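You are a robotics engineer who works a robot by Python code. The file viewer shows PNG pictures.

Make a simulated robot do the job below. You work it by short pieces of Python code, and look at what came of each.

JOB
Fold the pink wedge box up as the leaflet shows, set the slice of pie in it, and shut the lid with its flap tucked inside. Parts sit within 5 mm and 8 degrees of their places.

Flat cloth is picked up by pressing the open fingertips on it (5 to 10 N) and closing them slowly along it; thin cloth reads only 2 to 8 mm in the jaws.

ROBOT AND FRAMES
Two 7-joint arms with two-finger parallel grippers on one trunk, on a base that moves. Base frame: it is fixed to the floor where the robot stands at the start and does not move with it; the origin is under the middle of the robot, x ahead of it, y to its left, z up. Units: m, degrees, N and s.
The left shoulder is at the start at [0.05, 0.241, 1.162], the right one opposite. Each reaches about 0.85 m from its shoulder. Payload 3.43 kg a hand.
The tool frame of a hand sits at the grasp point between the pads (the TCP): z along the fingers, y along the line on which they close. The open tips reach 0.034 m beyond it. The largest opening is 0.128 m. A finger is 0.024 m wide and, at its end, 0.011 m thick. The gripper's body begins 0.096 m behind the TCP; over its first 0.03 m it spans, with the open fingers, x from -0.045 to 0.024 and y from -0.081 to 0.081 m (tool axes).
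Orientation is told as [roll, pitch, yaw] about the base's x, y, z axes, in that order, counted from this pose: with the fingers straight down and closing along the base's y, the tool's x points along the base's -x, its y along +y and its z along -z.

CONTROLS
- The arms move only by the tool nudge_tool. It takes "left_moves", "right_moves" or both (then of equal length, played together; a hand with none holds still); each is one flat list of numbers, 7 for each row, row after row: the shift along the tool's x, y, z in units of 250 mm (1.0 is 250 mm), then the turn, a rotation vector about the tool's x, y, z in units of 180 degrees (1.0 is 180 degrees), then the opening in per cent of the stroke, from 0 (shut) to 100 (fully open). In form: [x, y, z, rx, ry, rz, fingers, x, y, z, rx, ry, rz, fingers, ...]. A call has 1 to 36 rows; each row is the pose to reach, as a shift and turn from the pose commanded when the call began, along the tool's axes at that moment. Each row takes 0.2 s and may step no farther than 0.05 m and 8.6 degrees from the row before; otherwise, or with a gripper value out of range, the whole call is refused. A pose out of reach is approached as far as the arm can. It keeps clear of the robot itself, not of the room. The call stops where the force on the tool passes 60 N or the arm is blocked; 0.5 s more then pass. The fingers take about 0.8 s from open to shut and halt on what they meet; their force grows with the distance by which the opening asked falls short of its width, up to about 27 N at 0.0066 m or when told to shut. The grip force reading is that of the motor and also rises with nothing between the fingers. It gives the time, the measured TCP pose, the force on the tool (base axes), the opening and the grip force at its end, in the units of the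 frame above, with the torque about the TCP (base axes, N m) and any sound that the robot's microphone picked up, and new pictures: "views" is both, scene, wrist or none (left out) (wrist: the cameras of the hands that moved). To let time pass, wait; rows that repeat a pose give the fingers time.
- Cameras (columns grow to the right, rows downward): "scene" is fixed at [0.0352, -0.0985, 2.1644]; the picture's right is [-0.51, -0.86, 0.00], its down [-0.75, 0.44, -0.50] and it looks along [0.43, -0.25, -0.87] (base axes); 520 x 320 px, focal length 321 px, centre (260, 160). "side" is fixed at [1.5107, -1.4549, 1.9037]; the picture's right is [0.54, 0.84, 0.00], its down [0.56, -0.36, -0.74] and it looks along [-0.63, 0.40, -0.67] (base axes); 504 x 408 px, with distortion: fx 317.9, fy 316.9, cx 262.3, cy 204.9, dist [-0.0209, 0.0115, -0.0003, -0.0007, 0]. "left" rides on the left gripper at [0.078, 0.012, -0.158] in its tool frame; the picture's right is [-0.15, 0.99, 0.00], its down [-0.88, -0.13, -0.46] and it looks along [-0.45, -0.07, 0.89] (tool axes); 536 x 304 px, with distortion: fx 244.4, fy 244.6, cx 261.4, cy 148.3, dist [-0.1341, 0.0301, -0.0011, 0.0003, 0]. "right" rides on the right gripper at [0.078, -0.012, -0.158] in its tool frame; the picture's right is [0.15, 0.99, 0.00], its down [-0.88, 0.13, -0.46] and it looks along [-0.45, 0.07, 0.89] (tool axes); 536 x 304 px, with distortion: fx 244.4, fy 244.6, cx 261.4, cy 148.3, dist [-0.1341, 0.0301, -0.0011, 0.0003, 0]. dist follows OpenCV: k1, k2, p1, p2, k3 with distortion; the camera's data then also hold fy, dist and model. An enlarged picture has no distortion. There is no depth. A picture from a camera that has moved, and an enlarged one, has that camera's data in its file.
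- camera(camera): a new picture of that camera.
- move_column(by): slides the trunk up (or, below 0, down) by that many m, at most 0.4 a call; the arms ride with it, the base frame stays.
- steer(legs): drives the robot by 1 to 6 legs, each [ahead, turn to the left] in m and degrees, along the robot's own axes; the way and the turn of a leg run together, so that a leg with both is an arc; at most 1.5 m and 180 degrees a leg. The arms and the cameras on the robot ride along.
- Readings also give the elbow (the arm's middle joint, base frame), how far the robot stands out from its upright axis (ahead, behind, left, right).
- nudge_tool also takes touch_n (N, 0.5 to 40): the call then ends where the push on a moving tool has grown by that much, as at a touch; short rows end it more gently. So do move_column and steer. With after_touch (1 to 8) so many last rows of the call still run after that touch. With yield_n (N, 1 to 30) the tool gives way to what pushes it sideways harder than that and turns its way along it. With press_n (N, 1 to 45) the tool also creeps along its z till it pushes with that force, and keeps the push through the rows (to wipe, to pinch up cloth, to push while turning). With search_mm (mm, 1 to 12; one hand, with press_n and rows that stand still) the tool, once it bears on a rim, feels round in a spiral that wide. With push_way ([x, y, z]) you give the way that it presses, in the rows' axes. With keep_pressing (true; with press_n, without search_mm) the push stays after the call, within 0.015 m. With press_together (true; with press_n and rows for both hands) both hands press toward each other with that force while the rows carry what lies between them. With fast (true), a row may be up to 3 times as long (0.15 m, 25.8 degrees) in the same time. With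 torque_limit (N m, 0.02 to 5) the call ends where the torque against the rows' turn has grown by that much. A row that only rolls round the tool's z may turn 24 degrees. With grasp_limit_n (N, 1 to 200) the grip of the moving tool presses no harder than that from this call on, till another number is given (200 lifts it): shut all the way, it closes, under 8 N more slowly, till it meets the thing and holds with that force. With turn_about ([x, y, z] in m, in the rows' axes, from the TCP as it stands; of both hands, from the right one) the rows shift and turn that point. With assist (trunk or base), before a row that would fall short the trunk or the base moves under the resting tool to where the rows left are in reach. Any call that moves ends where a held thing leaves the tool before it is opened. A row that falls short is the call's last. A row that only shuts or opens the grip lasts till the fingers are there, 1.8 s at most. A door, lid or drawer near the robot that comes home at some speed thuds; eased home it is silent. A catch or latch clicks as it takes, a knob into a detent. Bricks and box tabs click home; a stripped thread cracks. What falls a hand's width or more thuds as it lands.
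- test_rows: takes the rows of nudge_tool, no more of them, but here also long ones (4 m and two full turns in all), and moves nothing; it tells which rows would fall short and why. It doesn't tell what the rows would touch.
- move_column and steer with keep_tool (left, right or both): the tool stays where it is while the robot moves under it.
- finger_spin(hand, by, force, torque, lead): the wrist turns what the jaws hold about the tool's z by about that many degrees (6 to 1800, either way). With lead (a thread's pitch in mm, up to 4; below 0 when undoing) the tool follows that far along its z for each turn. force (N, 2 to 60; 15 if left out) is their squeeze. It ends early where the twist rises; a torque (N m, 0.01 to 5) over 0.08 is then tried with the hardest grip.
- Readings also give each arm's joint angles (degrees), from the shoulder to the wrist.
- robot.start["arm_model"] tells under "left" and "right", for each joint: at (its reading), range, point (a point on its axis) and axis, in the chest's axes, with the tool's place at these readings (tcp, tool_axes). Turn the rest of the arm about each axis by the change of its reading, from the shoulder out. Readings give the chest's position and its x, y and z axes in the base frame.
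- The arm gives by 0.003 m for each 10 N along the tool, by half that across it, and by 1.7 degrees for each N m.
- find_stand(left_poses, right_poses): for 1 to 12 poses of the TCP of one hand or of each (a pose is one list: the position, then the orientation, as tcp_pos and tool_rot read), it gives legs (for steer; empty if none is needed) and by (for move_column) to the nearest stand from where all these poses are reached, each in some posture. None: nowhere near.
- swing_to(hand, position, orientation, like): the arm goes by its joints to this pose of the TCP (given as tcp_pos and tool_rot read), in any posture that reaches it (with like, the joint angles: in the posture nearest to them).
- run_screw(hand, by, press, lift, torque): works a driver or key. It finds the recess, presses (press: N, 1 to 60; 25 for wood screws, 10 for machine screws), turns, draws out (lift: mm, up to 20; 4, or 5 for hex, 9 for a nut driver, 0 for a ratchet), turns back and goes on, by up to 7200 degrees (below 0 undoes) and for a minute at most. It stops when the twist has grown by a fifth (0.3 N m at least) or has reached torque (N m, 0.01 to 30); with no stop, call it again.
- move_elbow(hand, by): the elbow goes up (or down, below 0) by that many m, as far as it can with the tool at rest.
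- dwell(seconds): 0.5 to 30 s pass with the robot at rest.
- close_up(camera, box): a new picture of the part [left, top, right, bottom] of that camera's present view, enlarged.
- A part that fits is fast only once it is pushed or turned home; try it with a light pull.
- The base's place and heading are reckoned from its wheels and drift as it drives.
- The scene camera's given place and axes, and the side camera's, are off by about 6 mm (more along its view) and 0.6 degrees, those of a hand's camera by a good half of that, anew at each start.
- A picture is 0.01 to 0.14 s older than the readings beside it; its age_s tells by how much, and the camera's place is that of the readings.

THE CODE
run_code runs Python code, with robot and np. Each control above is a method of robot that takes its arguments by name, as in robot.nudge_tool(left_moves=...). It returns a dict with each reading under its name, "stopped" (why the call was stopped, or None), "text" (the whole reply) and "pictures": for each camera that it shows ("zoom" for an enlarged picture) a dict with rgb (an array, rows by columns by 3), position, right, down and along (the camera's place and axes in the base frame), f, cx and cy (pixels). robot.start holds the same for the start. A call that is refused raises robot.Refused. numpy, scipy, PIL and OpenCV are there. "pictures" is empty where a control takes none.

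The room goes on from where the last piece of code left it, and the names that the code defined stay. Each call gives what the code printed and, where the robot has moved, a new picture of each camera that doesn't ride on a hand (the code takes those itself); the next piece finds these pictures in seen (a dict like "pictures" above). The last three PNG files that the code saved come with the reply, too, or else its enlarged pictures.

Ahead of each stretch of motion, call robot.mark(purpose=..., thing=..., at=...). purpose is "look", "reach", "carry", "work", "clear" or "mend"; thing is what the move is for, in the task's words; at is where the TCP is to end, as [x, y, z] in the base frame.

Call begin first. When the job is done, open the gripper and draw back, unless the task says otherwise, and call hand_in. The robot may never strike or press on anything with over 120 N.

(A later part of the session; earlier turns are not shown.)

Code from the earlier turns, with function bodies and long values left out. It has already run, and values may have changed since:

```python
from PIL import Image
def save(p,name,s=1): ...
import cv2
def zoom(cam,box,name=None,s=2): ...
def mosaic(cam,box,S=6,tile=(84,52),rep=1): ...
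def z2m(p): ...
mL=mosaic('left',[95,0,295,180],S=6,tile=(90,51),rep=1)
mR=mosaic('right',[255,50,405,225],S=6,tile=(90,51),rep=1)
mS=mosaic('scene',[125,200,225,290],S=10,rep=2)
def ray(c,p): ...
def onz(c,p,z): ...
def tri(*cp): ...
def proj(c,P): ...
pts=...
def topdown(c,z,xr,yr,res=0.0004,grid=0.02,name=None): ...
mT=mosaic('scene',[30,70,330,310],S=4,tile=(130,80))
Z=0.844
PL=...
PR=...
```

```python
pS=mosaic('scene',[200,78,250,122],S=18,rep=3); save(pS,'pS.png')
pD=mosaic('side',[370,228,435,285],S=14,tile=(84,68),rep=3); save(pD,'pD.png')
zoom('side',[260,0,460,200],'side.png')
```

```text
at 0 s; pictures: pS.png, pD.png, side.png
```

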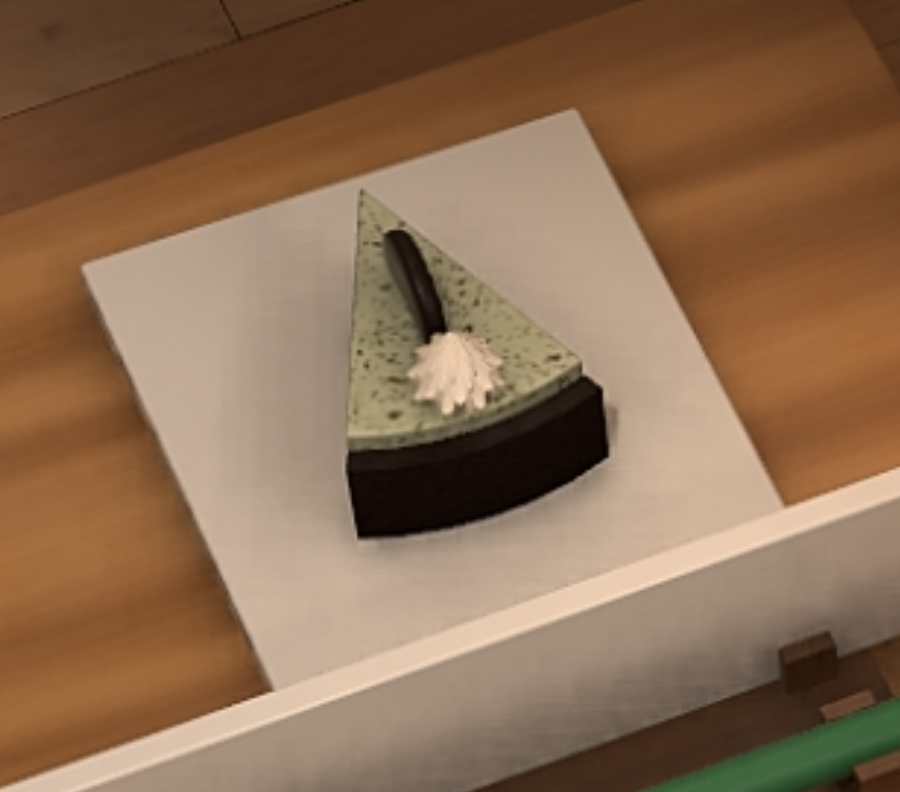

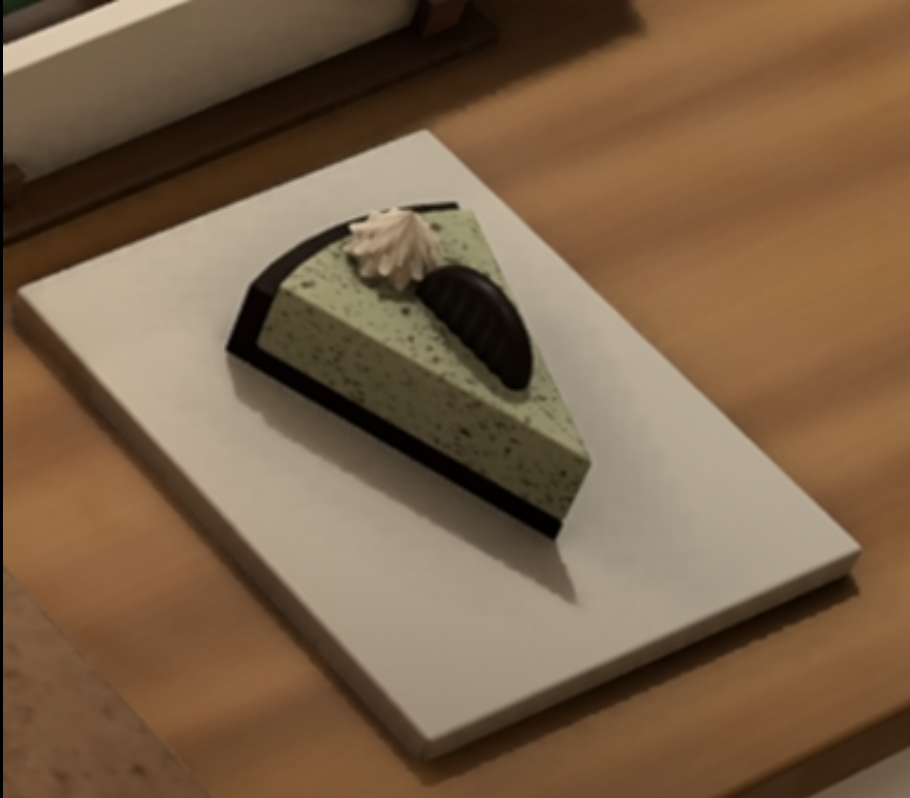

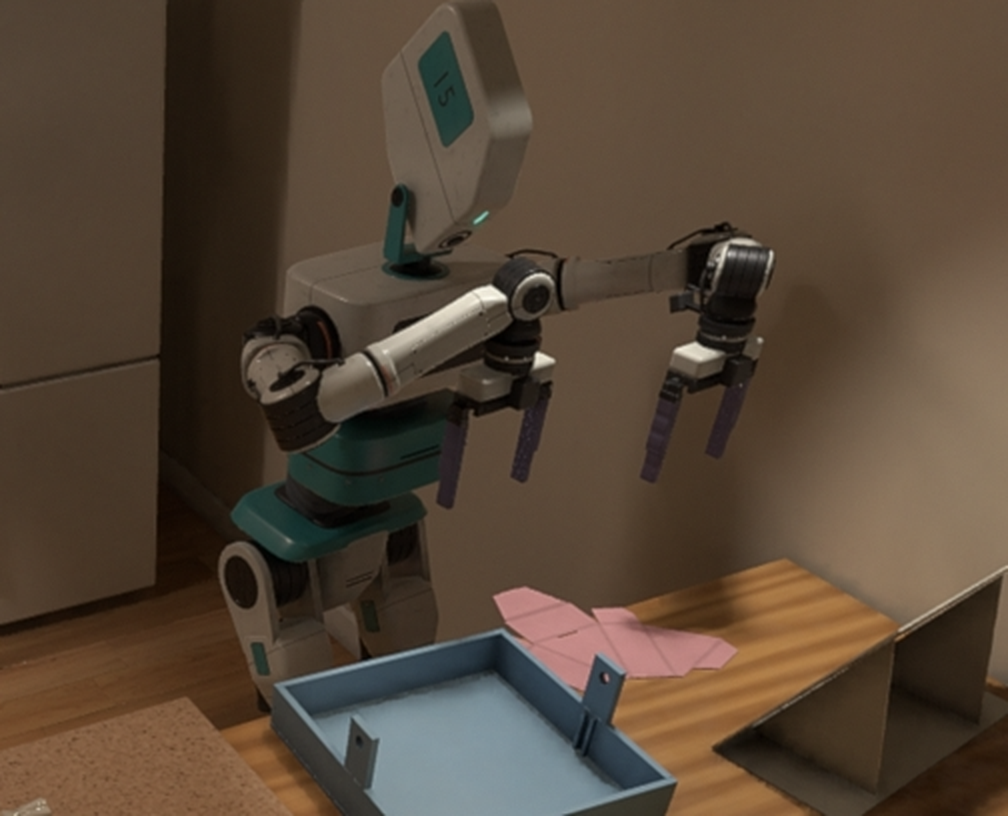

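```python
pp={'tip_top':((362,188),(590,461)),'fillR_top':((581,362),(281,287)),'fillL_top':((348,437),(472,210)),'crustR_top':((603,388),(251,282)),'crustR_bot':((608,455),(227,348)),
'board_farL':((82,266),(860,547)),'board_farR':((576,109),(427,741)),'cream':((452,333),(398,208))}
for k,(a,b) in pp.items(): print(k,tri((pS,a),(pD,b)))
for rot in ([0,0,0],[0,-20,0],[0,-30,0],[0,-40,0],[0,-50,0],[0,-60,0]):
    try:
        r=robot.find_stand(right_poses=[[1.09,-0.51,0.93]+rot]); print(rot,r['text'])
    except Exception as e: print(rot,e)
save(robot.camera(camera='side')['pictures']['side'],'side.png',2.5)
save(robot.camera(camera='scene')['pictures']['scene'],'scene.png',2.5)
```

```text
tip_top (array([ 1.1567, -0.5163,  0.8765]), [0.0035, 0.0035])
fillR_top (array([ 1.0646, -0.54  ,  0.8768]), [0.0033, 0.0033])
fillL_top (array([ 1.0748, -0.4688,  0.8774]), [0.0043, 0.0043])
crustR_top (array([ 1.0564, -0.5423,  0.8724]), [0.0034, 0.0034])
crustR_bot (array([ 1.0571, -0.5419,  0.842 ]), [0.0033, 0.0033])
board_farL (array([ 1.2064, -0.4418,  0.8383]), [0.0045, 0.0045])
board_farR (array([ 1.1841, -0.6005,  0.8375]), [0.0022, 0.0022])
cream (array([ 1.0732, -0.5063,  0.9   ]), [0.0021, 0.0021])
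[0, 0, 0] legs: None
by: None
[0, -20, 0] legs: None
by: None
[0, -30, 0] legs: None
by: None
[0, -40, 0] legs: [[0.0, -68.2], [0.4039, 0.0], [0.0, 128.2]]
by: 0.0
[0, -50, 0] legs: [[0.0, -68.2], [0.4039, 0.0], [0.0, 128.2]]
by: -0.1
[0, -60, 0] legs: [[0.0, -68.2], [0.4039, 0.0], [0.0, 128.2]]
by: -0.1
at 0 s; pictures: scene, side, side.png, scene.png
```

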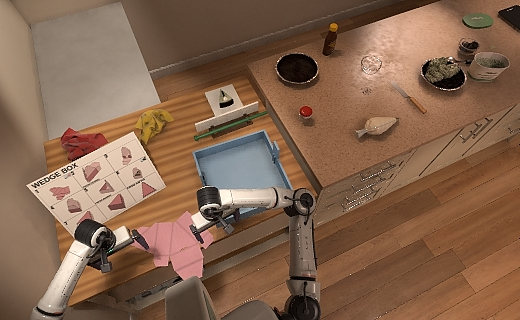

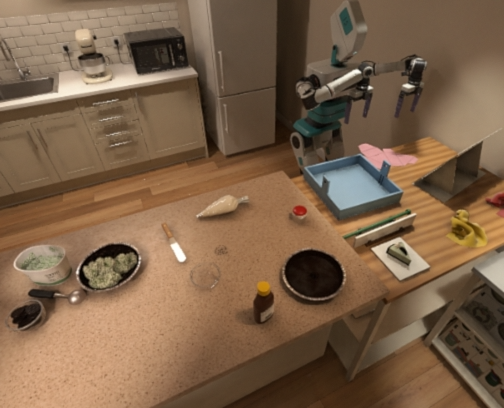

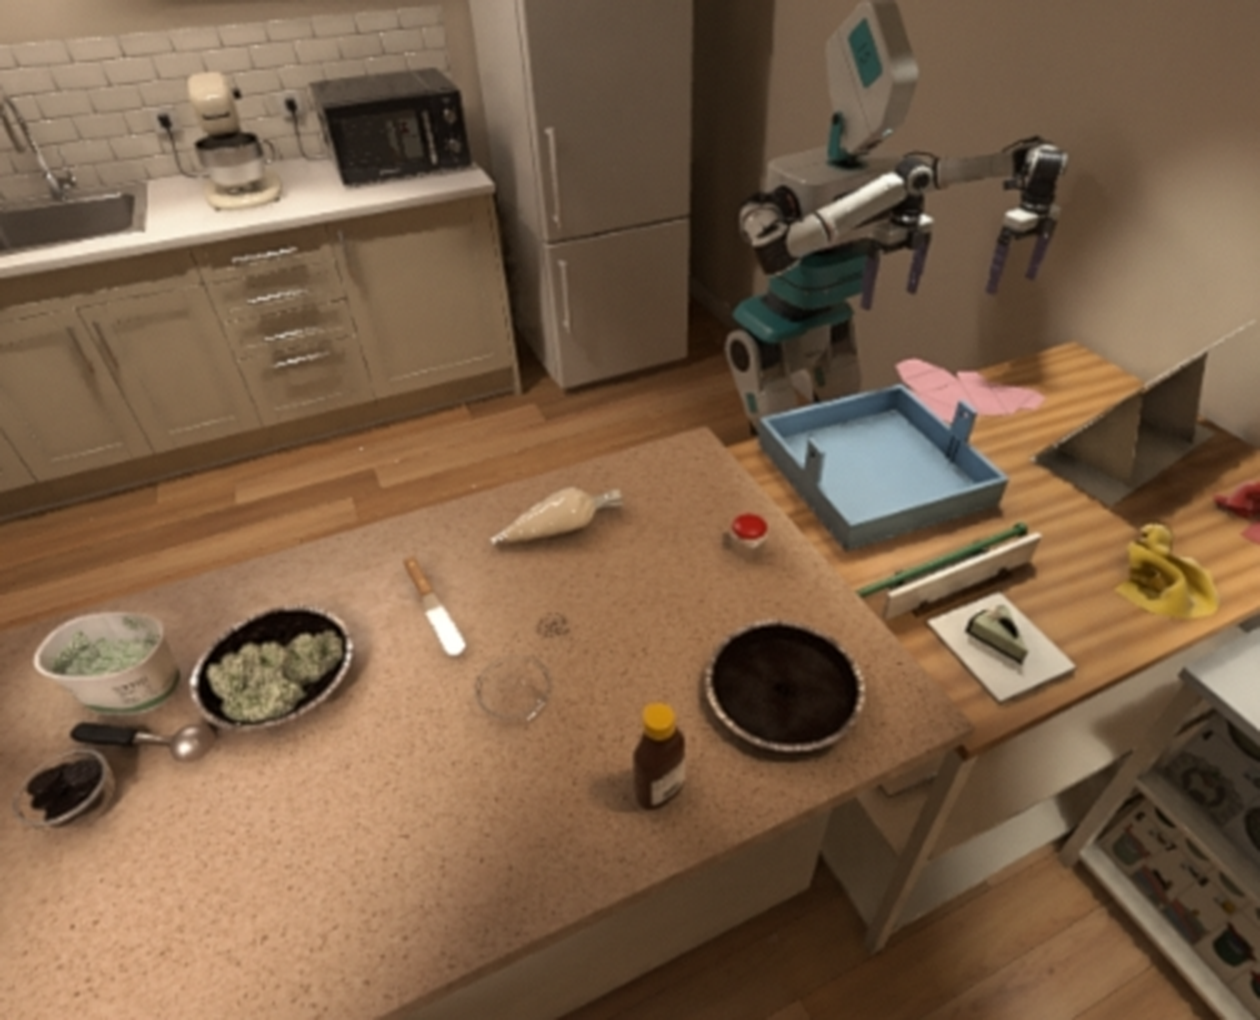

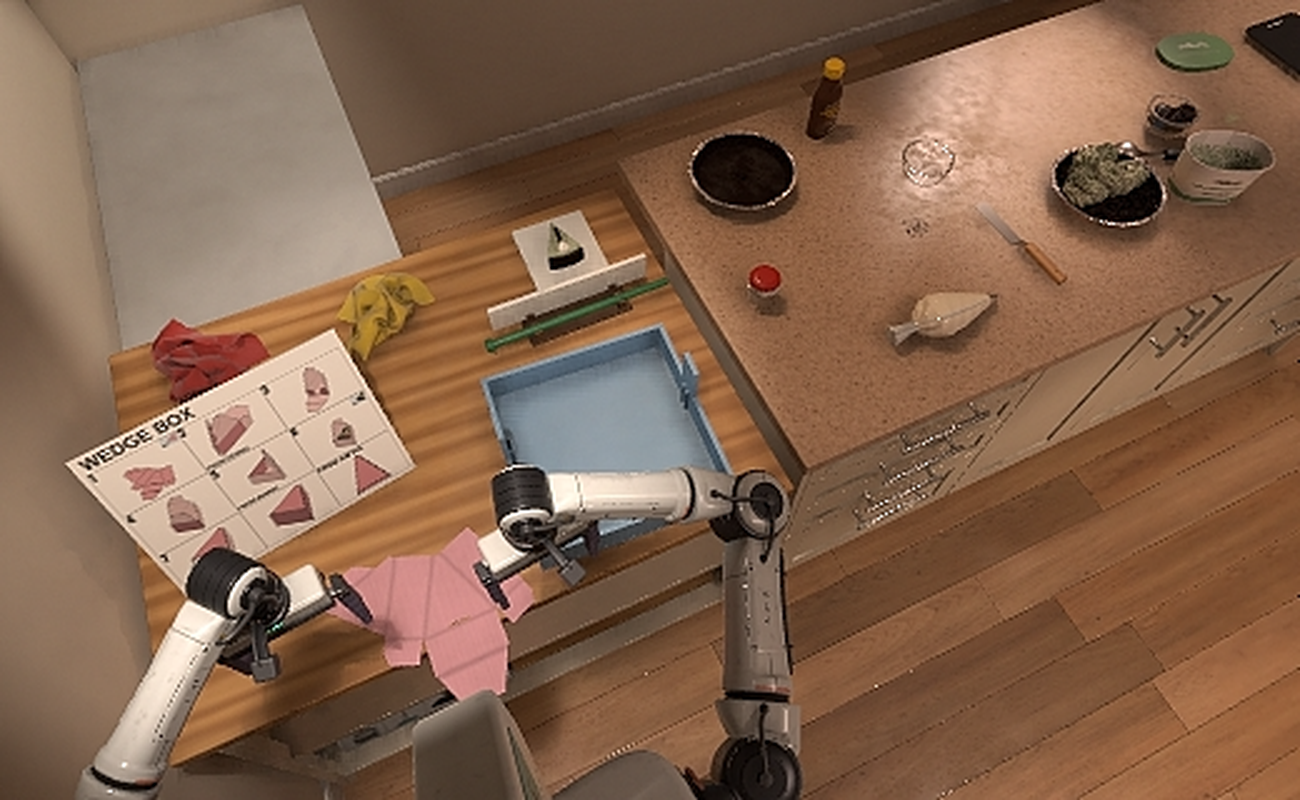

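```python
from scipy.spatial.transform import Rotation as Rot, Slerp
R0=np.diag([-1.,1,-1])
def rpy2R(r): return Rot.from_euler('xyz',r,degrees=True).as_matrix()@R0
def R2rpy(R): return Rot.from_matrix(R@R0.T).as_euler('xyz',degrees=True)
def unit(v): v=np.array(v,float); return v/np.linalg.norm(v)
def rot(ax,deg): return Rot.from_rotvec(unit(ax)*np.radians(deg)).as_matrix()
def Rzx(z,x):
    z=unit(z); x=np.array(x,float); x=unit(x-z*(x@z)); return np.stack([x,np.cross(z,x),z],1)
last=robot.start
cmd={h:[np.array(last[h+'_tcp_pos']),rpy2R(last[h+'_tool_rot']),100.] for h in('left','right')}
def meas(h): return np.array(last[h+'_tcp_pos']),rpy2R(last[h+'_tool_rot'])
def ang(Ra,Rb): return np.degrees(Rot.from_matrix(Ra.T@Rb).magnitude())
def dense(start,wps,ds=0.04,da=8.0):
    out=[];p,R,g=start
    for w in wps:
        q,Q,k=w[:3]
        n=int(max(1,np.ceil(np.linalg.norm(q-p)/ds-1e-6),np.ceil(ang(R,Q)/da-1e-6),w[3] if len(w)>3 else 1))
        s=Slerp([0,1],Rot.from_matrix([R,Q]))
        for i in range(1,n+1):
            t=i/n; out.append((p+(q-p)*t,s(t).as_matrix(),g+(k-g)*t))
        p,R,g=q,Q,k
    return out
def resample(start,path,n):
    P=[start]+list(path);m=len(path);s=Slerp(np.arange(m+1),Rot.from_matrix([a[1] for a in P]))
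    out=[]
    for t in np.linspace(0,m,n+1)[1:]:
        i=min(int(t),m-1);f=t-i
        out.append((P[i][0]*(1-f)+P[i+1][0]*f,s(min(t,m)).as_matrix(),P[i][2]*(1-f)+P[i+1][2]*f))
    return out
def rows(h,path):
    p0,Q,_=cmd[h];o=[]
    for p,R,g in path:
        o+=list(Q.T@(p-p0)/0.25)+list(Rot.from_matrix(Q.T@R).as_rotvec()/np.pi)+[float(np.clip(g,0,100))]
    return [float(a) for a in o]
def show(r,hs=('left','right')):
    print('t',r['time'],'stopped:',r['stopped'])
    for h in hs: print(' ',h,r[h+'_tcp_pos'],r[h+'_tool_rot'],'F',r[h+'_force'],'M',r[h+'_moment'],'w',r[h+'_width'],r[h+'_finger_force'],'q',r[h+'_joint angles'])
    known=set(robot.start.keys())
    for ln in r['text'].split('\n'):
        if ln.split(':')[0] not in known: print('  >',ln)
def go(left=None,right=None,**kw):
    global last
    P={h:p for h,p in(('left',left),('right',right)) if p}
    n=max(len(p) for p in P.values())
    for h in P:
        if len(P[h])!=n: P[h]=resample(cmd[h],P[h],n)
    for i in range(0,n,36):
        r=robot.nudge_tool(**{h+'_moves':rows(h,p[i:i+36]) for h,p in P.items()},**kw); last=r
        for h,p in P.items():
            cmd[h]=list(p[i:i+36][-1])
        if r['stopped']: break
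    show(r,tuple(P))
    for h in P: print('  err',h,(meas(h)[0]-cmd[h][0])*1000,round(ang(meas(h)[1],cmd[h][1]),2))
    return r
def test(left=None,right=None):
    P={h:p for h,p in(('left',left),('right',right)) if p}
    try: print(robot.test_rows(**{h+'_moves':rows(h,p) for h,p in P.items()})['text'])
    except robot.Refused as e: print('refused',e)
# box frame
BO=np.array([0.494,-0.0075,0.842]);BA=-6.8
def BR(): return rot([0,0,1],BA)
def B(u,v,h=0): return BO+BR()@np.array([u,v,h])/1000
def Bd(u,v,h=0): return BR()@np.array([u,v,h],float)
def toB(p): return BR().T@(np.array(p)-BO)*1000
AL=22.6
def earpose(side,th,beta=0,a_tip=-24,s=22,du=0,off=0):
    sg=1 if side=='left' else -1
    ax=Bd(np.cos(np.radians(AL)),-sg*np.sin(np.radians(AL)));n=Bd(np.sin(np.radians(AL)),sg*np.cos(np.radians(AL)))
    Q=rot(ax*sg,th);n=Q@n; nn=Q@np.array([0,0,1.])
    z=ax*np.cos(np.radians(beta))-n*np.sin(np.radians(beta))
    tip=B(du,sg*61,0)+(ax*a_tip+n*s+nn*off)/1000
    return tip-z*0.034,Rzx(z,n)
for h in('right','left'):
  for beta in(0,20):
    p,R=earpose(h,0,beta,a_tip=-60,du=-15)
    path=dense(cmd[h],[(p+[0,0,0.05],R,30)],ds=.1,da=20)+[(p,R,30)]+[earpose(h,t,beta,du=-15)+(0,) for t in range(0,136,15)]
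    print(h,beta,len(path),p,R2rpy(R)); test(**{h:path})
```

```text
right 0 18 [ 0.3874 -0.1131  0.842 ] [-90.    0.  105.8]
right hand would fall short: row 4, 5, 6, 7, 8, 9, 10, 11, 12, 13, 14, 15, 16, 17, 18 (row 4: joint 4 at its end (1 is at the shoulder); short by 0.007 m and 4.0 degrees; another posture of the arm reaches the last pose; with assist the robot looks for a place from which the rows are in reach)
right 20 19 [ 0.3926 -0.1237  0.842 ] [-90.    0.  125.8]
right hand would fall short: row 4, 5, 6, 7, 8, 9, 10, 11, 12, 13, 14, 15, 16, 17, 18, 19 (row 4: joint 4 at its end (1 is at the shoulder); short by 0.019 m and 12.0 degrees; another posture of the arm reaches the last pose; with assist the robot looks for a place from which the rows are in reach)
left 0 18 [0.4152 0.1202 0.842 ] [  90.     0.  -119.4]
left hand would fall short: row 5, 6, 7, 8, 9, 10, 11, 12, 13, 14 (row 5: joint 3, 4, 5 at its end (1 is at the shoulder); short by 0.01 m and 6.0 degrees; another posture of the arm reaches the last pose; with assist the robot looks for a place from which the rows are in reach)
left 20 19 [0.4227 0.1293 0.842 ] [  90.     0.  -139.4]
left hand would fall short: row 5, 6, 7, 8, 9, 10, 11, 12, 13, 14 (row 5: joint 4 at its end (1 is at the shoulder); short by 0.018 m and 12.0 degrees; another posture of the arm reaches the last pose; with assist the robot looks for a place from which the rows are in reach)
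at 0 s; pictures: scene, side
```

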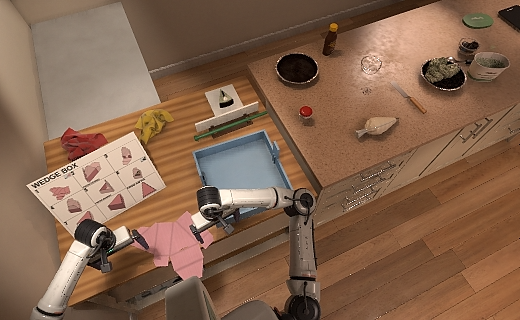

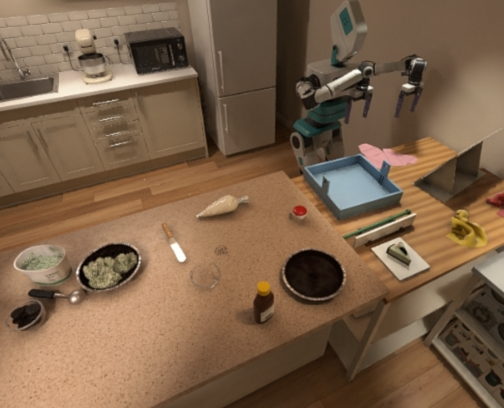

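```python
from scipy.optimize import least_squares
AM=robot.start['arm_model']
def chest(): return np.array(last['chest position']),np.array(last['chest axes']).T
def _rod(a,t):
    K=np.array([[0,-a[2],a[1]],[a[2],0,-a[0]],[-a[1],a[0],0]]);return np.eye(3)+np.sin(t)*K+(1-np.cos(t))*K@K
_AX={h:[unit(a) for a in AM[h]['axis']] for h in AM};_PT={h:np.array(AM[h]['point']) for h in AM}
_TA={h:Rot.from_matrix(np.array(AM[h]['tool_axes']).T).as_matrix() for h in AM}
def fk(h,q,ch=None,full=False):
    m=AM[h];cp,cR=ch or chest();R=cR.copy();t=cp.copy();P=[];A=[]
    for i in range(7):
        a=_AX[h][i];p=_PT[h][i];P.append(R@p+t);A.append(R@a)
        Q=_rod(a,np.radians(q[i]-m['at'][i])); t=t+R@(p-Q@p);R=R@Q
    p=R@np.array(m['tcp'])+t;RR=R@_TA[h]
    return (p,RR,np.array(P),np.array(A)) if full else (p,RR)
def ik(h,p,R,q0,ch=None,it=60,mid=0.0):
    q=np.array(q0,float);rg=np.array(AM[h]['range']);lo,hi=rg[:,0]+1,rg[:,1]-1
    for k in range(it):
        a,Q,P,A=fk(h,q,ch,True)
        e=np.r_[p-a,0.3*Rot.from_matrix(R@Q.T).as_rotvec()]
        if np.linalg.norm(e)<1e-4 and k>3: break
        J=np.vstack([np.cross(A,a-P).T,0.3*A.T])
        free=np.ones(7)
        for _ in range(2):
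            Jf=J*free;Ji=Jf.T@np.linalg.inv(Jf@Jf.T+1e-4*np.eye(6));dq=np.degrees(Ji@e)
            free=free*~(((q<=lo)&(dq<0))|((q>=hi)&(dq>0)))
        if mid and k<it//2:
            x=(q-rg.mean(1))/(hi-lo)*2; dq+=(np.eye(7)-Ji@Jf)@(-mid*x**5)
        dq*=min(1,15/np.abs(dq).max()); q=np.clip(q+dq,lo,hi)
    return q,np.linalg.norm(e)
def allik(h,p,R,ch=None,n=30):
    rg=np.array(AM[h]['range']);S=[];rs=np.random.RandomState(0)
    for _ in range(n):
        q,e=ik(h,p,R,rs.uniform(rg[:,0],rg[:,1]),ch,it=80,mid=10)
        if e<1e-3 and all(np.abs(q-s).max()>25 for s in S): S.append(q)
    S.sort(key=lambda q:-min((q-rg[:,0]).min(),(rg[:,1]-q).min()))
    return S
def follow(h,path,q0=None,ch=None,pr=1):
    q=np.array(last[h+'_joint angles'] if q0 is None else q0,float)
    for i,w in enumerate(path):
        q,e=ik(h,w[0],w[1],q,ch,it=20,mid=3)
        if pr and (i%pr==0 or i==len(path)-1): print(i,np.round(q),'err %.4f'%e,'elbow',fk(h,q,ch,True)[2][3].round(2))
    return q
for h in('right','left'):
  for th in (0,120):
    p,R=earpose(h,th,0,du=-15);print(h,th)
    for q in allik(h,p,R): print('  ',q.round(),fk(h,q,None,True)[2][[3,5]].round(2).tolist())
```

```text
right 0
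   [-14.  31. -43. 116. -88. -34.  11.] [[-0.0, -0.39, 0.89], [0.19, -0.17, 0.84]]
   [ 24.  45. -89. 116. -72. -67.  18.] [[0.14, -0.44, 0.95], [0.19, -0.17, 0.84]]
   [ -29.    7.  -19.  116.   45.    6. -139.] [[-0.08, -0.27, 0.88], [0.19, -0.17, 0.84]]
   [ -30.    4.  -17.  116.    7.    4. -102.] [[-0.09, -0.26, 0.88], [0.19, -0.17, 0.84]]
   [-31.   1. -15. 116. -34.   5. -63.] [[-0.09, -0.24, 0.89], [0.19, -0.17, 0.84]]
   [-32.  -4. -12. 116. 117.  -9. 143.] [[-0.1, -0.22, 0.89], [0.19, -0.17, 0.84]]
   [-33.  -6. -10. 116. -69.  11. -32.] [[-0.1, -0.21, 0.89], [0.19, -0.17, 0.84]]
   [  34.   44. -101.  116.  111.   74. -159.] [[0.18, -0.44, 0.96], [0.2, -0.17, 0.84]]
   [  -1.   40.  -60.  116.   99.   48. -167.] [[0.06, -0.43, 0.91], [0.19, -0.17, 0.84]]
   [169. 146. 133. 116. -86. -38.  11.] [[0.01, -0.4, 0.9], [0.19, -0.17, 0.84]]
right 120
   [  38.   39. -106.  119.  -64.  -80. -104.] [[0.2, -0.42, 0.96], [0.19, -0.14, 0.86]]
   [ -29.    6.  -26.  119.  -99.  -10. -118.] [[-0.08, -0.27, 0.88], [0.19, -0.14, 0.86]]
   [  -7.   32.  -54.  119.  -80.  -43. -117.] [[0.03, -0.39, 0.89], [0.19, -0.14, 0.86]]
   [  2.  36. -65. 119. 103.  52.  65.] [[0.07, -0.41, 0.9], [0.19, -0.14, 0.86]]
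   [ -32.   -0.  -21.  119. -133.   -3.  -88.] [[-0.1, -0.23, 0.89], [0.19, -0.14, 0.86]]
   [-32.  -1. -20. 119.  33.   2. 106.] [[-0.1, -0.23, 0.89], [0.19, -0.14, 0.86]]
   [-33.  -3. -19. 119. 144.  -2.  -6.] [[-0.1, -0.22, 0.89], [0.19, -0.14, 0.86]]
   [-34.  -8. -16. 119. 105.  -6.  29.] [[-0.11, -0.19, 0.9], [0.19, -0.14, 0.86]]
   [ -35.  -10.  -15.  119.  -80.    9. -146.] [[-0.11, -0.18, 0.9], [0.19, -0.14, 0.86]]
   [-33.  -3. -19. 119. -34.   2. 171.] [[-0.1, -0.22, 0.89], [0.19, -0.14, 0.86]]
left 0
   [  47.   50. -110.  112.  -73.  -60.   36.] [[0.2, 0.47, 1.01], [0.24, 0.22, 0.84]]
   [ -6.  39. -43. 112. -95. -21.  30.] [[0.04, 0.43, 0.91], [0.24, 0.22, 0.84]]
   [-21.  16. -17. 112. -64.   9. -18.] [[-0.04, 0.32, 0.88], [0.24, 0.22, 0.84]]
   [ -16.   27.  -27.  112.   52.    6. -126.] [[-0.01, 0.38, 0.89], [0.24, 0.22, 0.84]]
   [-19.  23. -22. 112.  -9.   4. -69.] [[-0.02, 0.35, 0.88], [0.24, 0.22, 0.84]]
   [-18.  24. -24. 112.  18.   4. -95.] [[-0.02, 0.36, 0.88], [0.24, 0.22, 0.84]]
   [  45.   50. -107.  112.  106.   59. -144.] [[0.2, 0.47, 1.01], [0.24, 0.22, 0.84]]
   [-24.  -1.  -4. 112. -89.  26.  -4.] [[-0.06, 0.24, 0.87], [0.24, 0.22, 0.84]]
   [-20.  18. -18. 112. 124.  -7. 155.] [[-0.03, 0.33, 0.88], [0.24, 0.22, 0.84]]
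left 120
   [   1.   42.  -55.  117.  -80.  -30. -104.] [[0.06, 0.44, 0.92], [0.22, 0.19, 0.86]]
   [  48.   47. -111.  117.  -69.  -64.  -92.] [[0.21, 0.45, 1.0], [0.22, 0.19, 0.86]]
   [  44.   47. -106.  117.  110.   61.   87.] [[0.2, 0.46, 1.0], [0.22, 0.19, 0.86]]
   [ 14.  47. -71. 117. 103.  41.  80.] [[0.11, 0.46, 0.94], [0.22, 0.19, 0.86]]
   [ -20.   20.  -25.  117.  -72.   -2. -130.] [[-0.03, 0.34, 0.88], [0.22, 0.19, 0.86]]
   [-21.  18. -24. 117.  53.  -1. 104.] [[-0.04, 0.33, 0.88], [0.22, 0.19, 0.86]]
   [ -21.   19.  -24.  117. -140.    1.  -63.] [[-0.04, 0.33, 0.88], [0.22, 0.19, 0.86]]
   [ -27.   -0.  -10.  117.  -97.   21. -117.] [[-0.07, 0.24, 0.88], [0.22, 0.19, 0.86]]
   [-28.  -5.  -7. 117.  81. -26.  61.] [[-0.07, 0.21, 0.88], [0.22, 0.19, 0.86]]
   [ -21.   19.  -24.  117.  -45.   -1. -157.] [[-0.04, 0.34, 0.88], [0.22, 0.19, 0.86]]
   [-21.  19. -24. 117. 150.   1.   7.] [[-0.04, 0.34, 0.88], [0.22, 0.19, 0.86]]
at 0 s; pictures: none, as the robot has not moved
```

```python
def boxedges(lo,hi):
    c=np.array([[x,y,z] for x in(lo[0],hi[0]) for y in(lo[1],hi[1]) for z in(lo[2],hi[2])])
    return [(c[i],c[j]) for i in range(8) for j in range(i) if bin(i^j).count('1')==1]
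def gedges(h,w):
    E=boxedges([-.012,w/2,-.096],[.012,w/2+.011,.034])+boxedges([-.012,-w/2-.011,-.096],[.012,-w/2,.034])+boxedges([-.045,-.081,-.126],[.024,.081,-.096])
    return E
def draw(im,c,segs,col=(0,255,255)):
    for a,b in segs:
        P=np.linspace(a,b,8)
        P=P[(P-c['position'])@c['along']>0.01]
        if len(P)<2: continue
        uv=proj(c,P)
        if np.abs(uv).max()>2e4: continue
        cv2.polylines(im,[np.round(uv*16).astype(np.int32)],False,col,1,cv2.LINE_AA,4)
    return im
def drawg(im,c,hs=('left','right')):
    for h in hs:
        p,R=meas(h); draw(im,c,[(p+R@a,p+R@b) for a,b in gedges(h,last[h+'_width'])])
    return im
fD=mosaic('side',[340,50,435,125],S=12,tile=(84,68),rep=2)
Image.fromarray(drawg(cv2.convertScaleAbs(fD['rgb'],alpha=1.6),fD)).save('a.png')
fS=mosaic('scene',[85,195,245,280],S=8,rep=1)
Image.fromarray(drawg(cv2.convertScaleAbs(fS['rgb'],alpha=1.3),fS)).save('b.png')
fL=zoom('left',[120,30,440,211]);fR=zoom('right',[100,30,420,211])
def up(c,s):
    o=dict(c);o['rgb']=cv2.resize(c['rgb'],None,fx=s,fy=s,interpolation=cv2.INTER_CUBIC);o['f']=c['f']*s;o['cx']=c['cx']*s;o['cy']=c['cy']*s
    if 'fy' in c:o['fy']=c['fy']*s
    return o
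fL=up(fL,2);fR=up(fR,2)
Image.fromarray(np.vstack([drawg(cv2.convertScaleAbs(c['rgb'],alpha=1.5),c,[h]) for c,h in((fL,'left'),(fR,'right'))])).save('c.png')
```

```text
at 0 s; pictures: a.png, b.png, c.png
```

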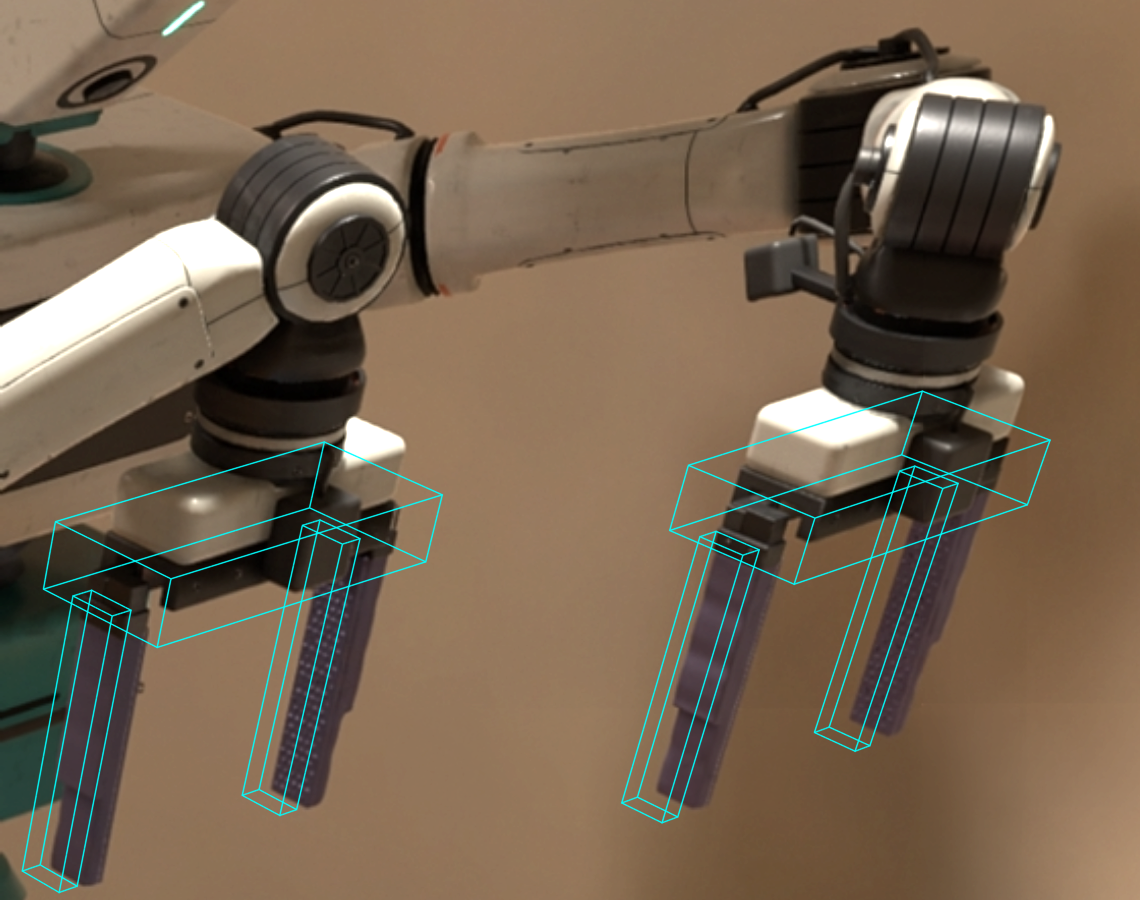

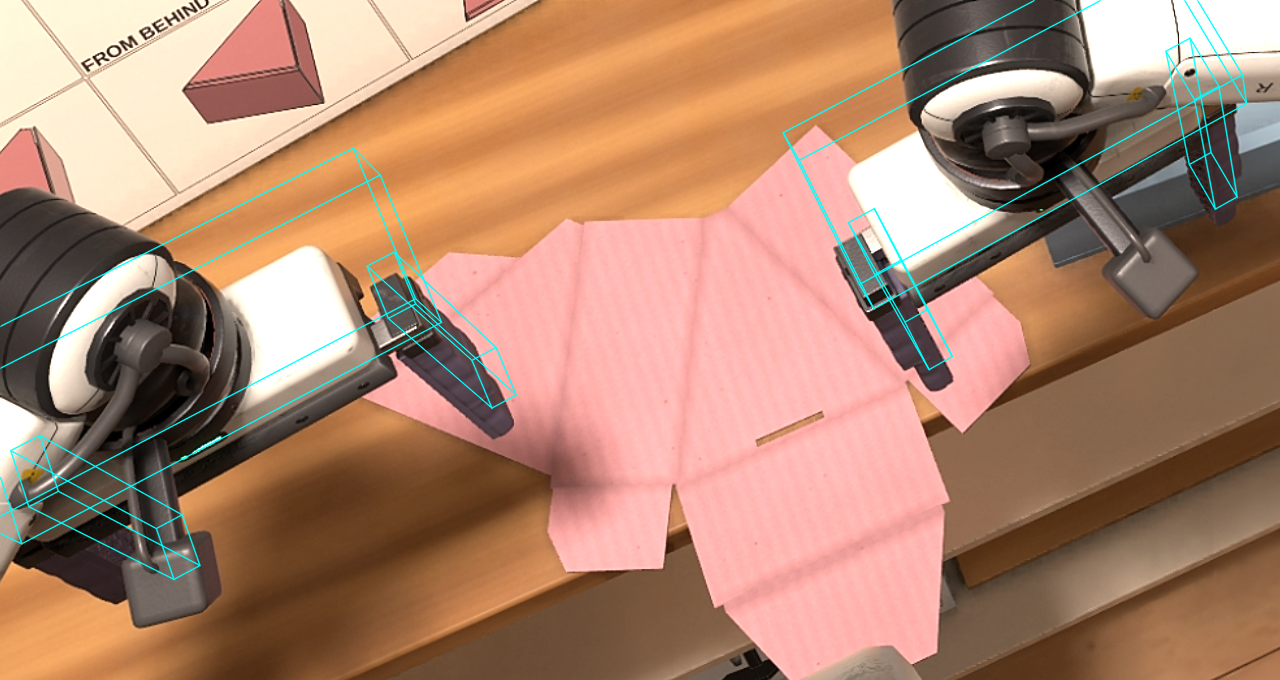

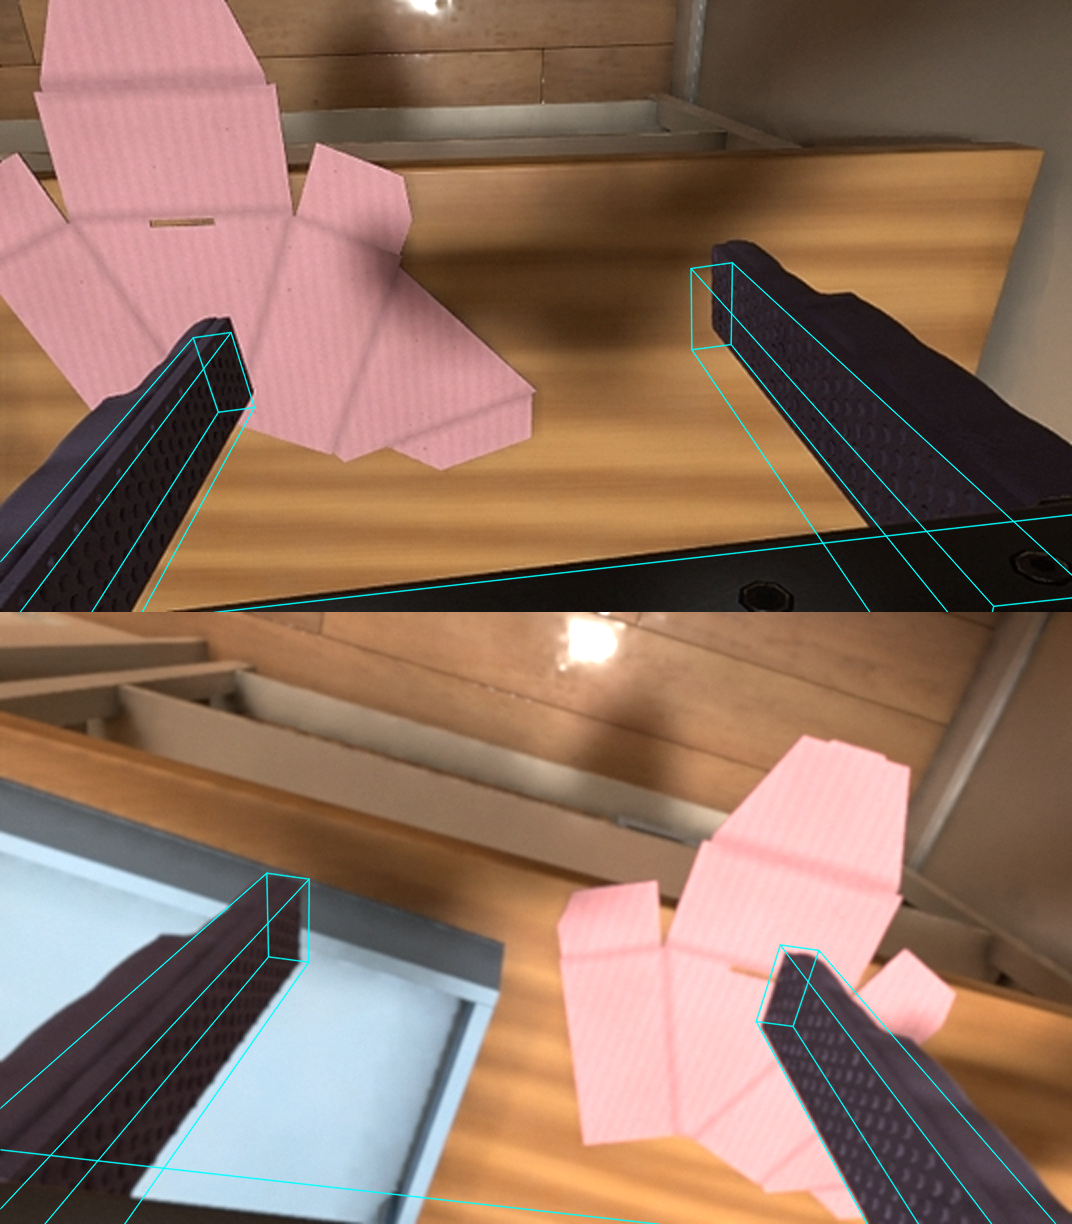

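```python
def tile(cs,name,gain=2.2,cols=2):
    ims=[cv2.convertScaleAbs(c['rgb'],alpha=gain) for c in cs]
    Image.fromarray(np.vstack([np.hstack(ims[i:i+cols]) for i in range(0,len(ims),cols)])).save(name)
t1=mosaic('left',[100,110,200,220],S=6,tile=(90,51));t2=mosaic('left',[330,85,430,195],S=6,tile=(90,51))
t3=mosaic('right',[95,95,195,205],S=6,tile=(90,51));t4=mosaic('right',[325,120,425,230],S=6,tile=(90,51))
tile([t1,t2],'a.png');tile([t3,t4],'b.png',1.5)
bD=mosaic('side',[345,135,425,175],S=14,tile=(84,68),rep=2);save(bD,'c.png')
```

```text
at 0 s; pictures: a.png, b.png, c.png
```

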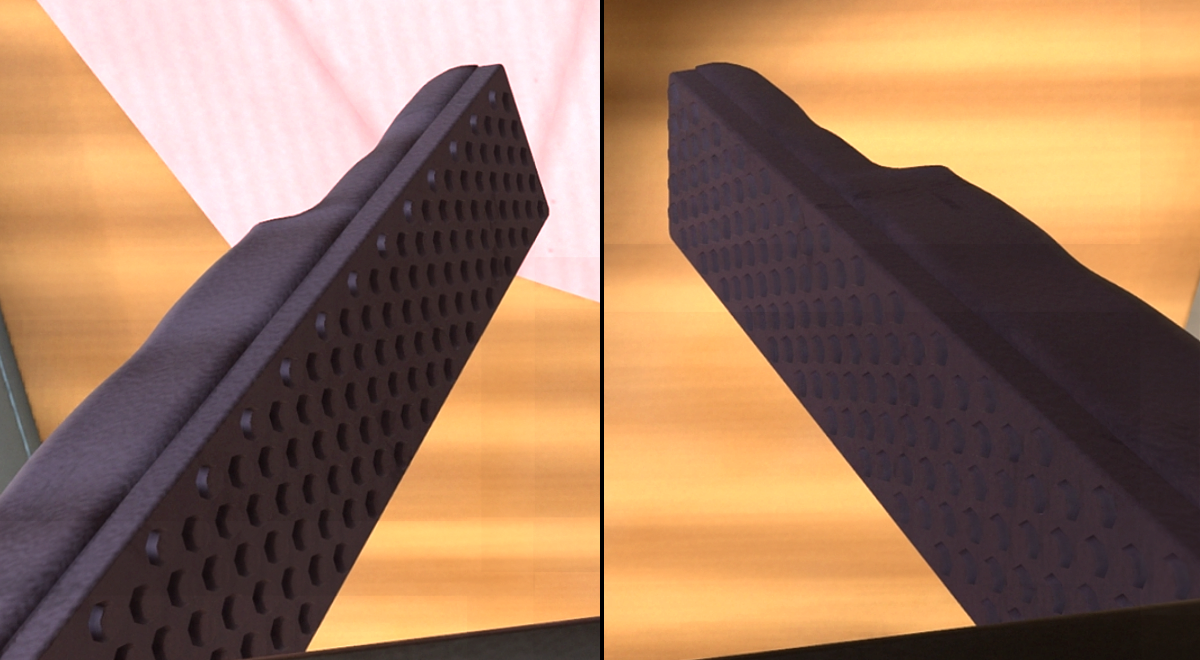

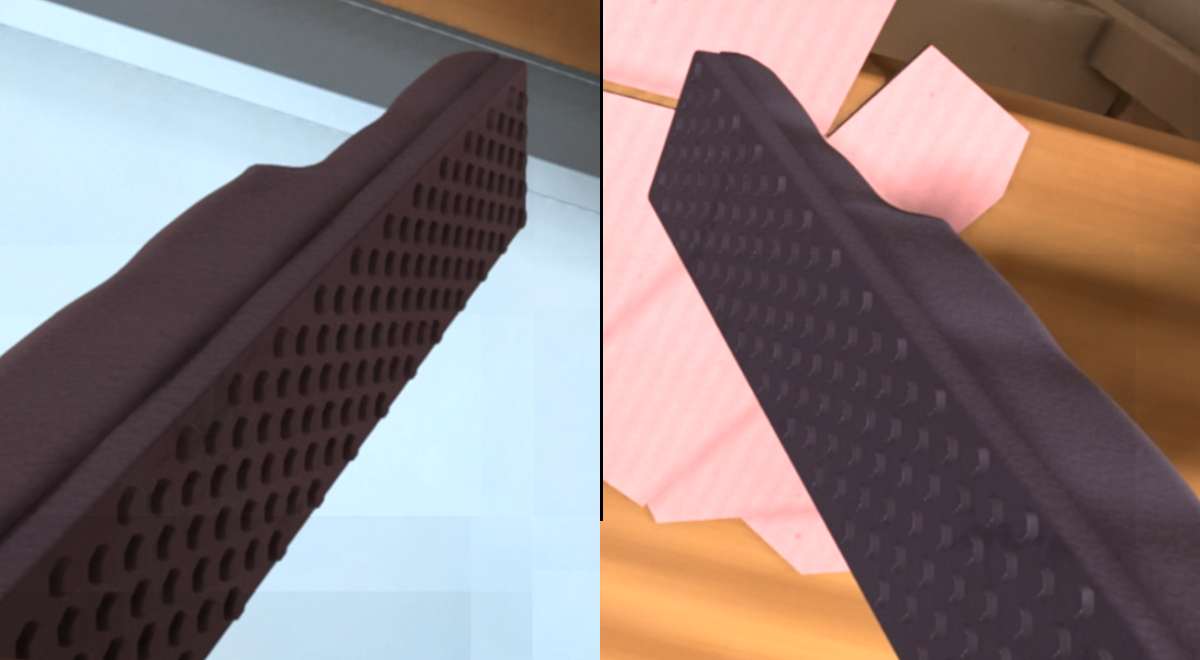

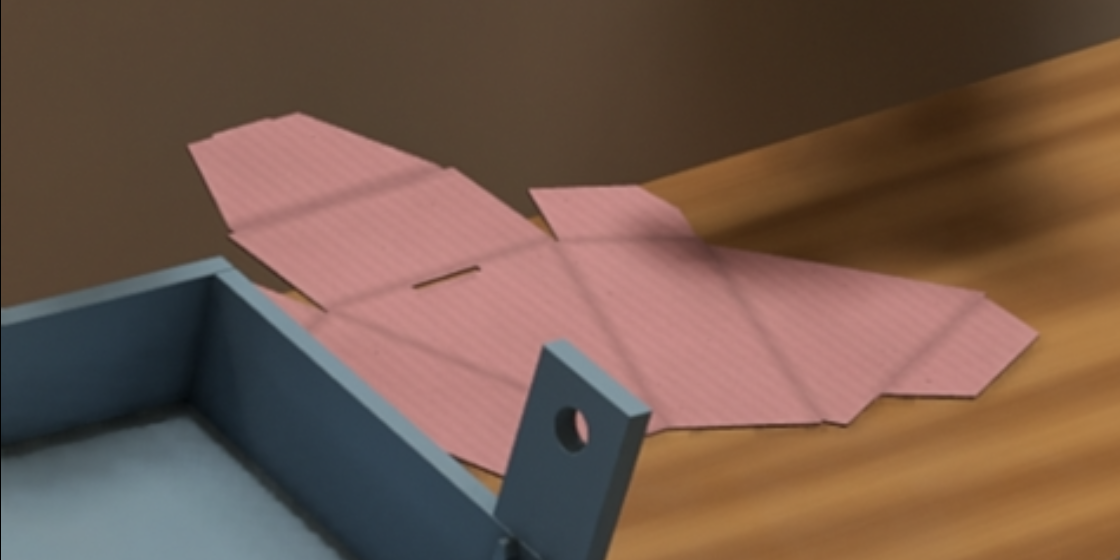

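```python
CAM=['scene','side','left','right']
CORR={n:np.zeros(6) for n in CAM}
def cor(c,n,x=None):
    x=CORR[n] if x is None else x
    M=np.stack([c['right'],c['down'],c['along']],1); o=dict(c)
    o['position']=np.array(c['position'])+M@x[:3]; M=M@Rot.from_rotvec(x[3:]).as_matrix()
    o['right'],o['down'],o['along']=M.T; return o
OBS=[] # (camname,cam,pix,id,sigma_px)
for k,(a,b,c) in pts.items(): OBS+=[('left',mL,a,k,1.5),('right',mR,b,k,1.5),('scene',mS,c,k,1.5)]
for k,p in dict(baseR=(327,311),baseL=(557,240),backR=(227,235),backL=(455,167),earL_in=(529,188),earL_out=(640,184),wallL_tip=(821,421),lid_tip=(847,423),flap_a=(882,394),flap_b=(975,395),inR=(188,145),inL=(300,112),flap1=(1039,334)).items(): OBS.append(('side',bD,p,k,1.5))
OBS+=[('right',mR,(552,46),'inR',1.5),('right',mR,(759,109),'inL',1.5),('scene',mS,(772,766),'inR',1.5),('left',mL,(1124,961),'flap1',1.5),('right',mR,(121,849),'wRt',1.5),('scene',mS,(619,106),'wRt',1.5)]
FLAT=sorted({o[3] for o in OBS}-{'inR','inL','backR','backL'})
for k,(a,b) in pp.items():
    if k!='cream': OBS+=[('scene',pS,a,k,3),('side',pD,b,k,3)]
TL,TR=meas('left'),meas('right')
FO=[('left',t1,(501,63),TL,1,-1,2),('left',t1,(550,212),TL,-1,-1,2),('left',t2,(69,72),TL,1,1,2),('left',t2,(69,233),TL,-1,1,2),
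('right',t3,(527,61),TR,1,-1,2),('right',t3,(527,223),TR,-1,-1,2),('right',t4,(96,50),TR,1,1,2),('right',t4,(48,197),TR,-1,1,2),
('side',fD,(272,790),TR,1,1,3),('side',fD,(308,808),TR,-1,1,3),('side',fD,(850,719),TL,1,1,3),('side',fD,(887,736),TL,-1,1,3),
('scene',fS,(495,437),TL,1,-1,3),('scene',fS,(954,381),TR,1,1,3),('scene',fS,(1214,225),TR,1,-1,3)]
FE=[('left',t1,(306,651),TL,-1,-1),('left',t1,(52,660),TL,1,-1),('left',t2,(376,625),TL,-1,1),('right',t3,(206,660),TR,-1,-1),('right',t4,(295,660),TR,-1,1)]
ZT=None
def BAfit():
    ids=sorted({o[3] for o in OBS})
    def pts_of(x):
        cs={}
        for n,c,p,k,s in OBS:
            if id(c) not in cs: cs[id(c)]=cor(c,n,x[6*CAM.index(n):][:6])
        return cs,{k:tri(*[(cs[id(o[1])],o[2]) for o in OBS if o[3]==k])[0] for k in ids}
    def res(x):
        r=[];cs,P=pts_of(x)
        for i,n in enumerate(CAM):
            s=np.r_[[.005,.005,.009],[.007]*3] if i<2 else np.r_[[.003,.003,.004],[.004]*3]
            r+=list(x[6*i:6*i+6]/s)
        r+=list(x[24:27]/.001)
        for n,c,p,k,s in OBS: r+=list((proj(cs[id(c)],P[k])[0]-p)/s)
        zs=np.array([P[k][2] for k in FLAT]); r+=list((zs-zs.mean())/.0007)
        if ZT: r.append((zs.mean()-ZT)/.0005)
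        for n,c,p,T,sx,sy,s in FO:
            W=T[0]+T[1]@[sx*(.0115+x[24]),sy*(.0645+x[25]),.033+x[26]]
            r+=list((proj(cor(c,n,x[6*CAM.index(n):][:6]),W)[0]-p)/s)
        for n,c,p,T,sx,sy in FE:
            o,d=ray(cor(c,n,x[6*CAM.index(n):][:6]),p);W=T[0]+T[1]@[sx*(.0115+x[24]),sy*(.0645+x[25]),0]
            r.append((W-o)@unit(np.cross(d,T[1][:,2]))/.0005)
        return np.array(r)
    s=least_squares(res,np.zeros(27),x_scale=.003,diff_step=None,loss='soft_l1',f_scale=2)
    for i,n in enumerate(CAM): CORR[n]=s.x[6*i:6*i+6]; print(n,CORR[n][:3]*1000,np.degrees(CORR[n][3:]))
    print(s.x[24:]*1000,'rms',np.sqrt(np.mean(s.fun**2)),np.abs(s.fun).max())
    return pts_of(s.x)[1]
P=BAfit()
for k,v in P.items(): print(k,v)
```

```text
scene [-4.1649  0.4415 -2.5449] [0.4004 0.4029 0.9953]
side [ 0.5562 -2.4449  2.226 ] [ 0.0163 -0.4747  0.3298]
left [-2.7749  4.2219  5.5231] [-0.2517 -0.0128  0.4434]
right [ 0.7471 -0.9634  2.0532] [-0.0244 -0.0918 -0.3631]
[ 0.1648  0.3647 -0.1659] rms 0.5386149810091506 2.481556548235441
backL [0.4397 0.0602 0.8423]
backR [ 0.4249 -0.0632  0.8421]
baseL [0.5059 0.0524 0.8425]
baseR [ 0.4909 -0.0713  0.8423]
board_farL [ 1.2037 -0.4626  0.8514]
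board_farR [ 1.1807 -0.6197  0.8507]
crustR_bot [ 1.0552 -0.5598  0.8532]
crustR_top [ 1.0546 -0.56    0.8832]
earL_in [0.4708 0.0739 0.8429]
earL_out [0.4949 0.1158 0.843 ]
earR_in [ 0.452  -0.0843  0.842 ]
fillL_top [ 1.0733 -0.4874  0.8883]
fillR_top [ 1.0628 -0.5579  0.8877]
flap1 [0.6668 0.1652 0.8424]
flap_a [0.6599 0.0739 0.8424]
flap_b [0.6816 0.1046 0.843 ]
inL [0.3696 0.0375 0.8425]
inR [ 0.362  -0.0243  0.8423]
lid_tip [0.6661 0.0441 0.8427]
slotR [ 0.5002 -0.0274  0.8434]
tip_top [ 1.1543 -0.5357  0.8886]
wRt [ 0.6452 -0.0922  0.8417]
wallL_tip [0.6592 0.0375 0.8425]
wallR_back [ 0.5088 -0.1312  0.8423]
at 0 s; pictures: none, as the robot has not moved
```

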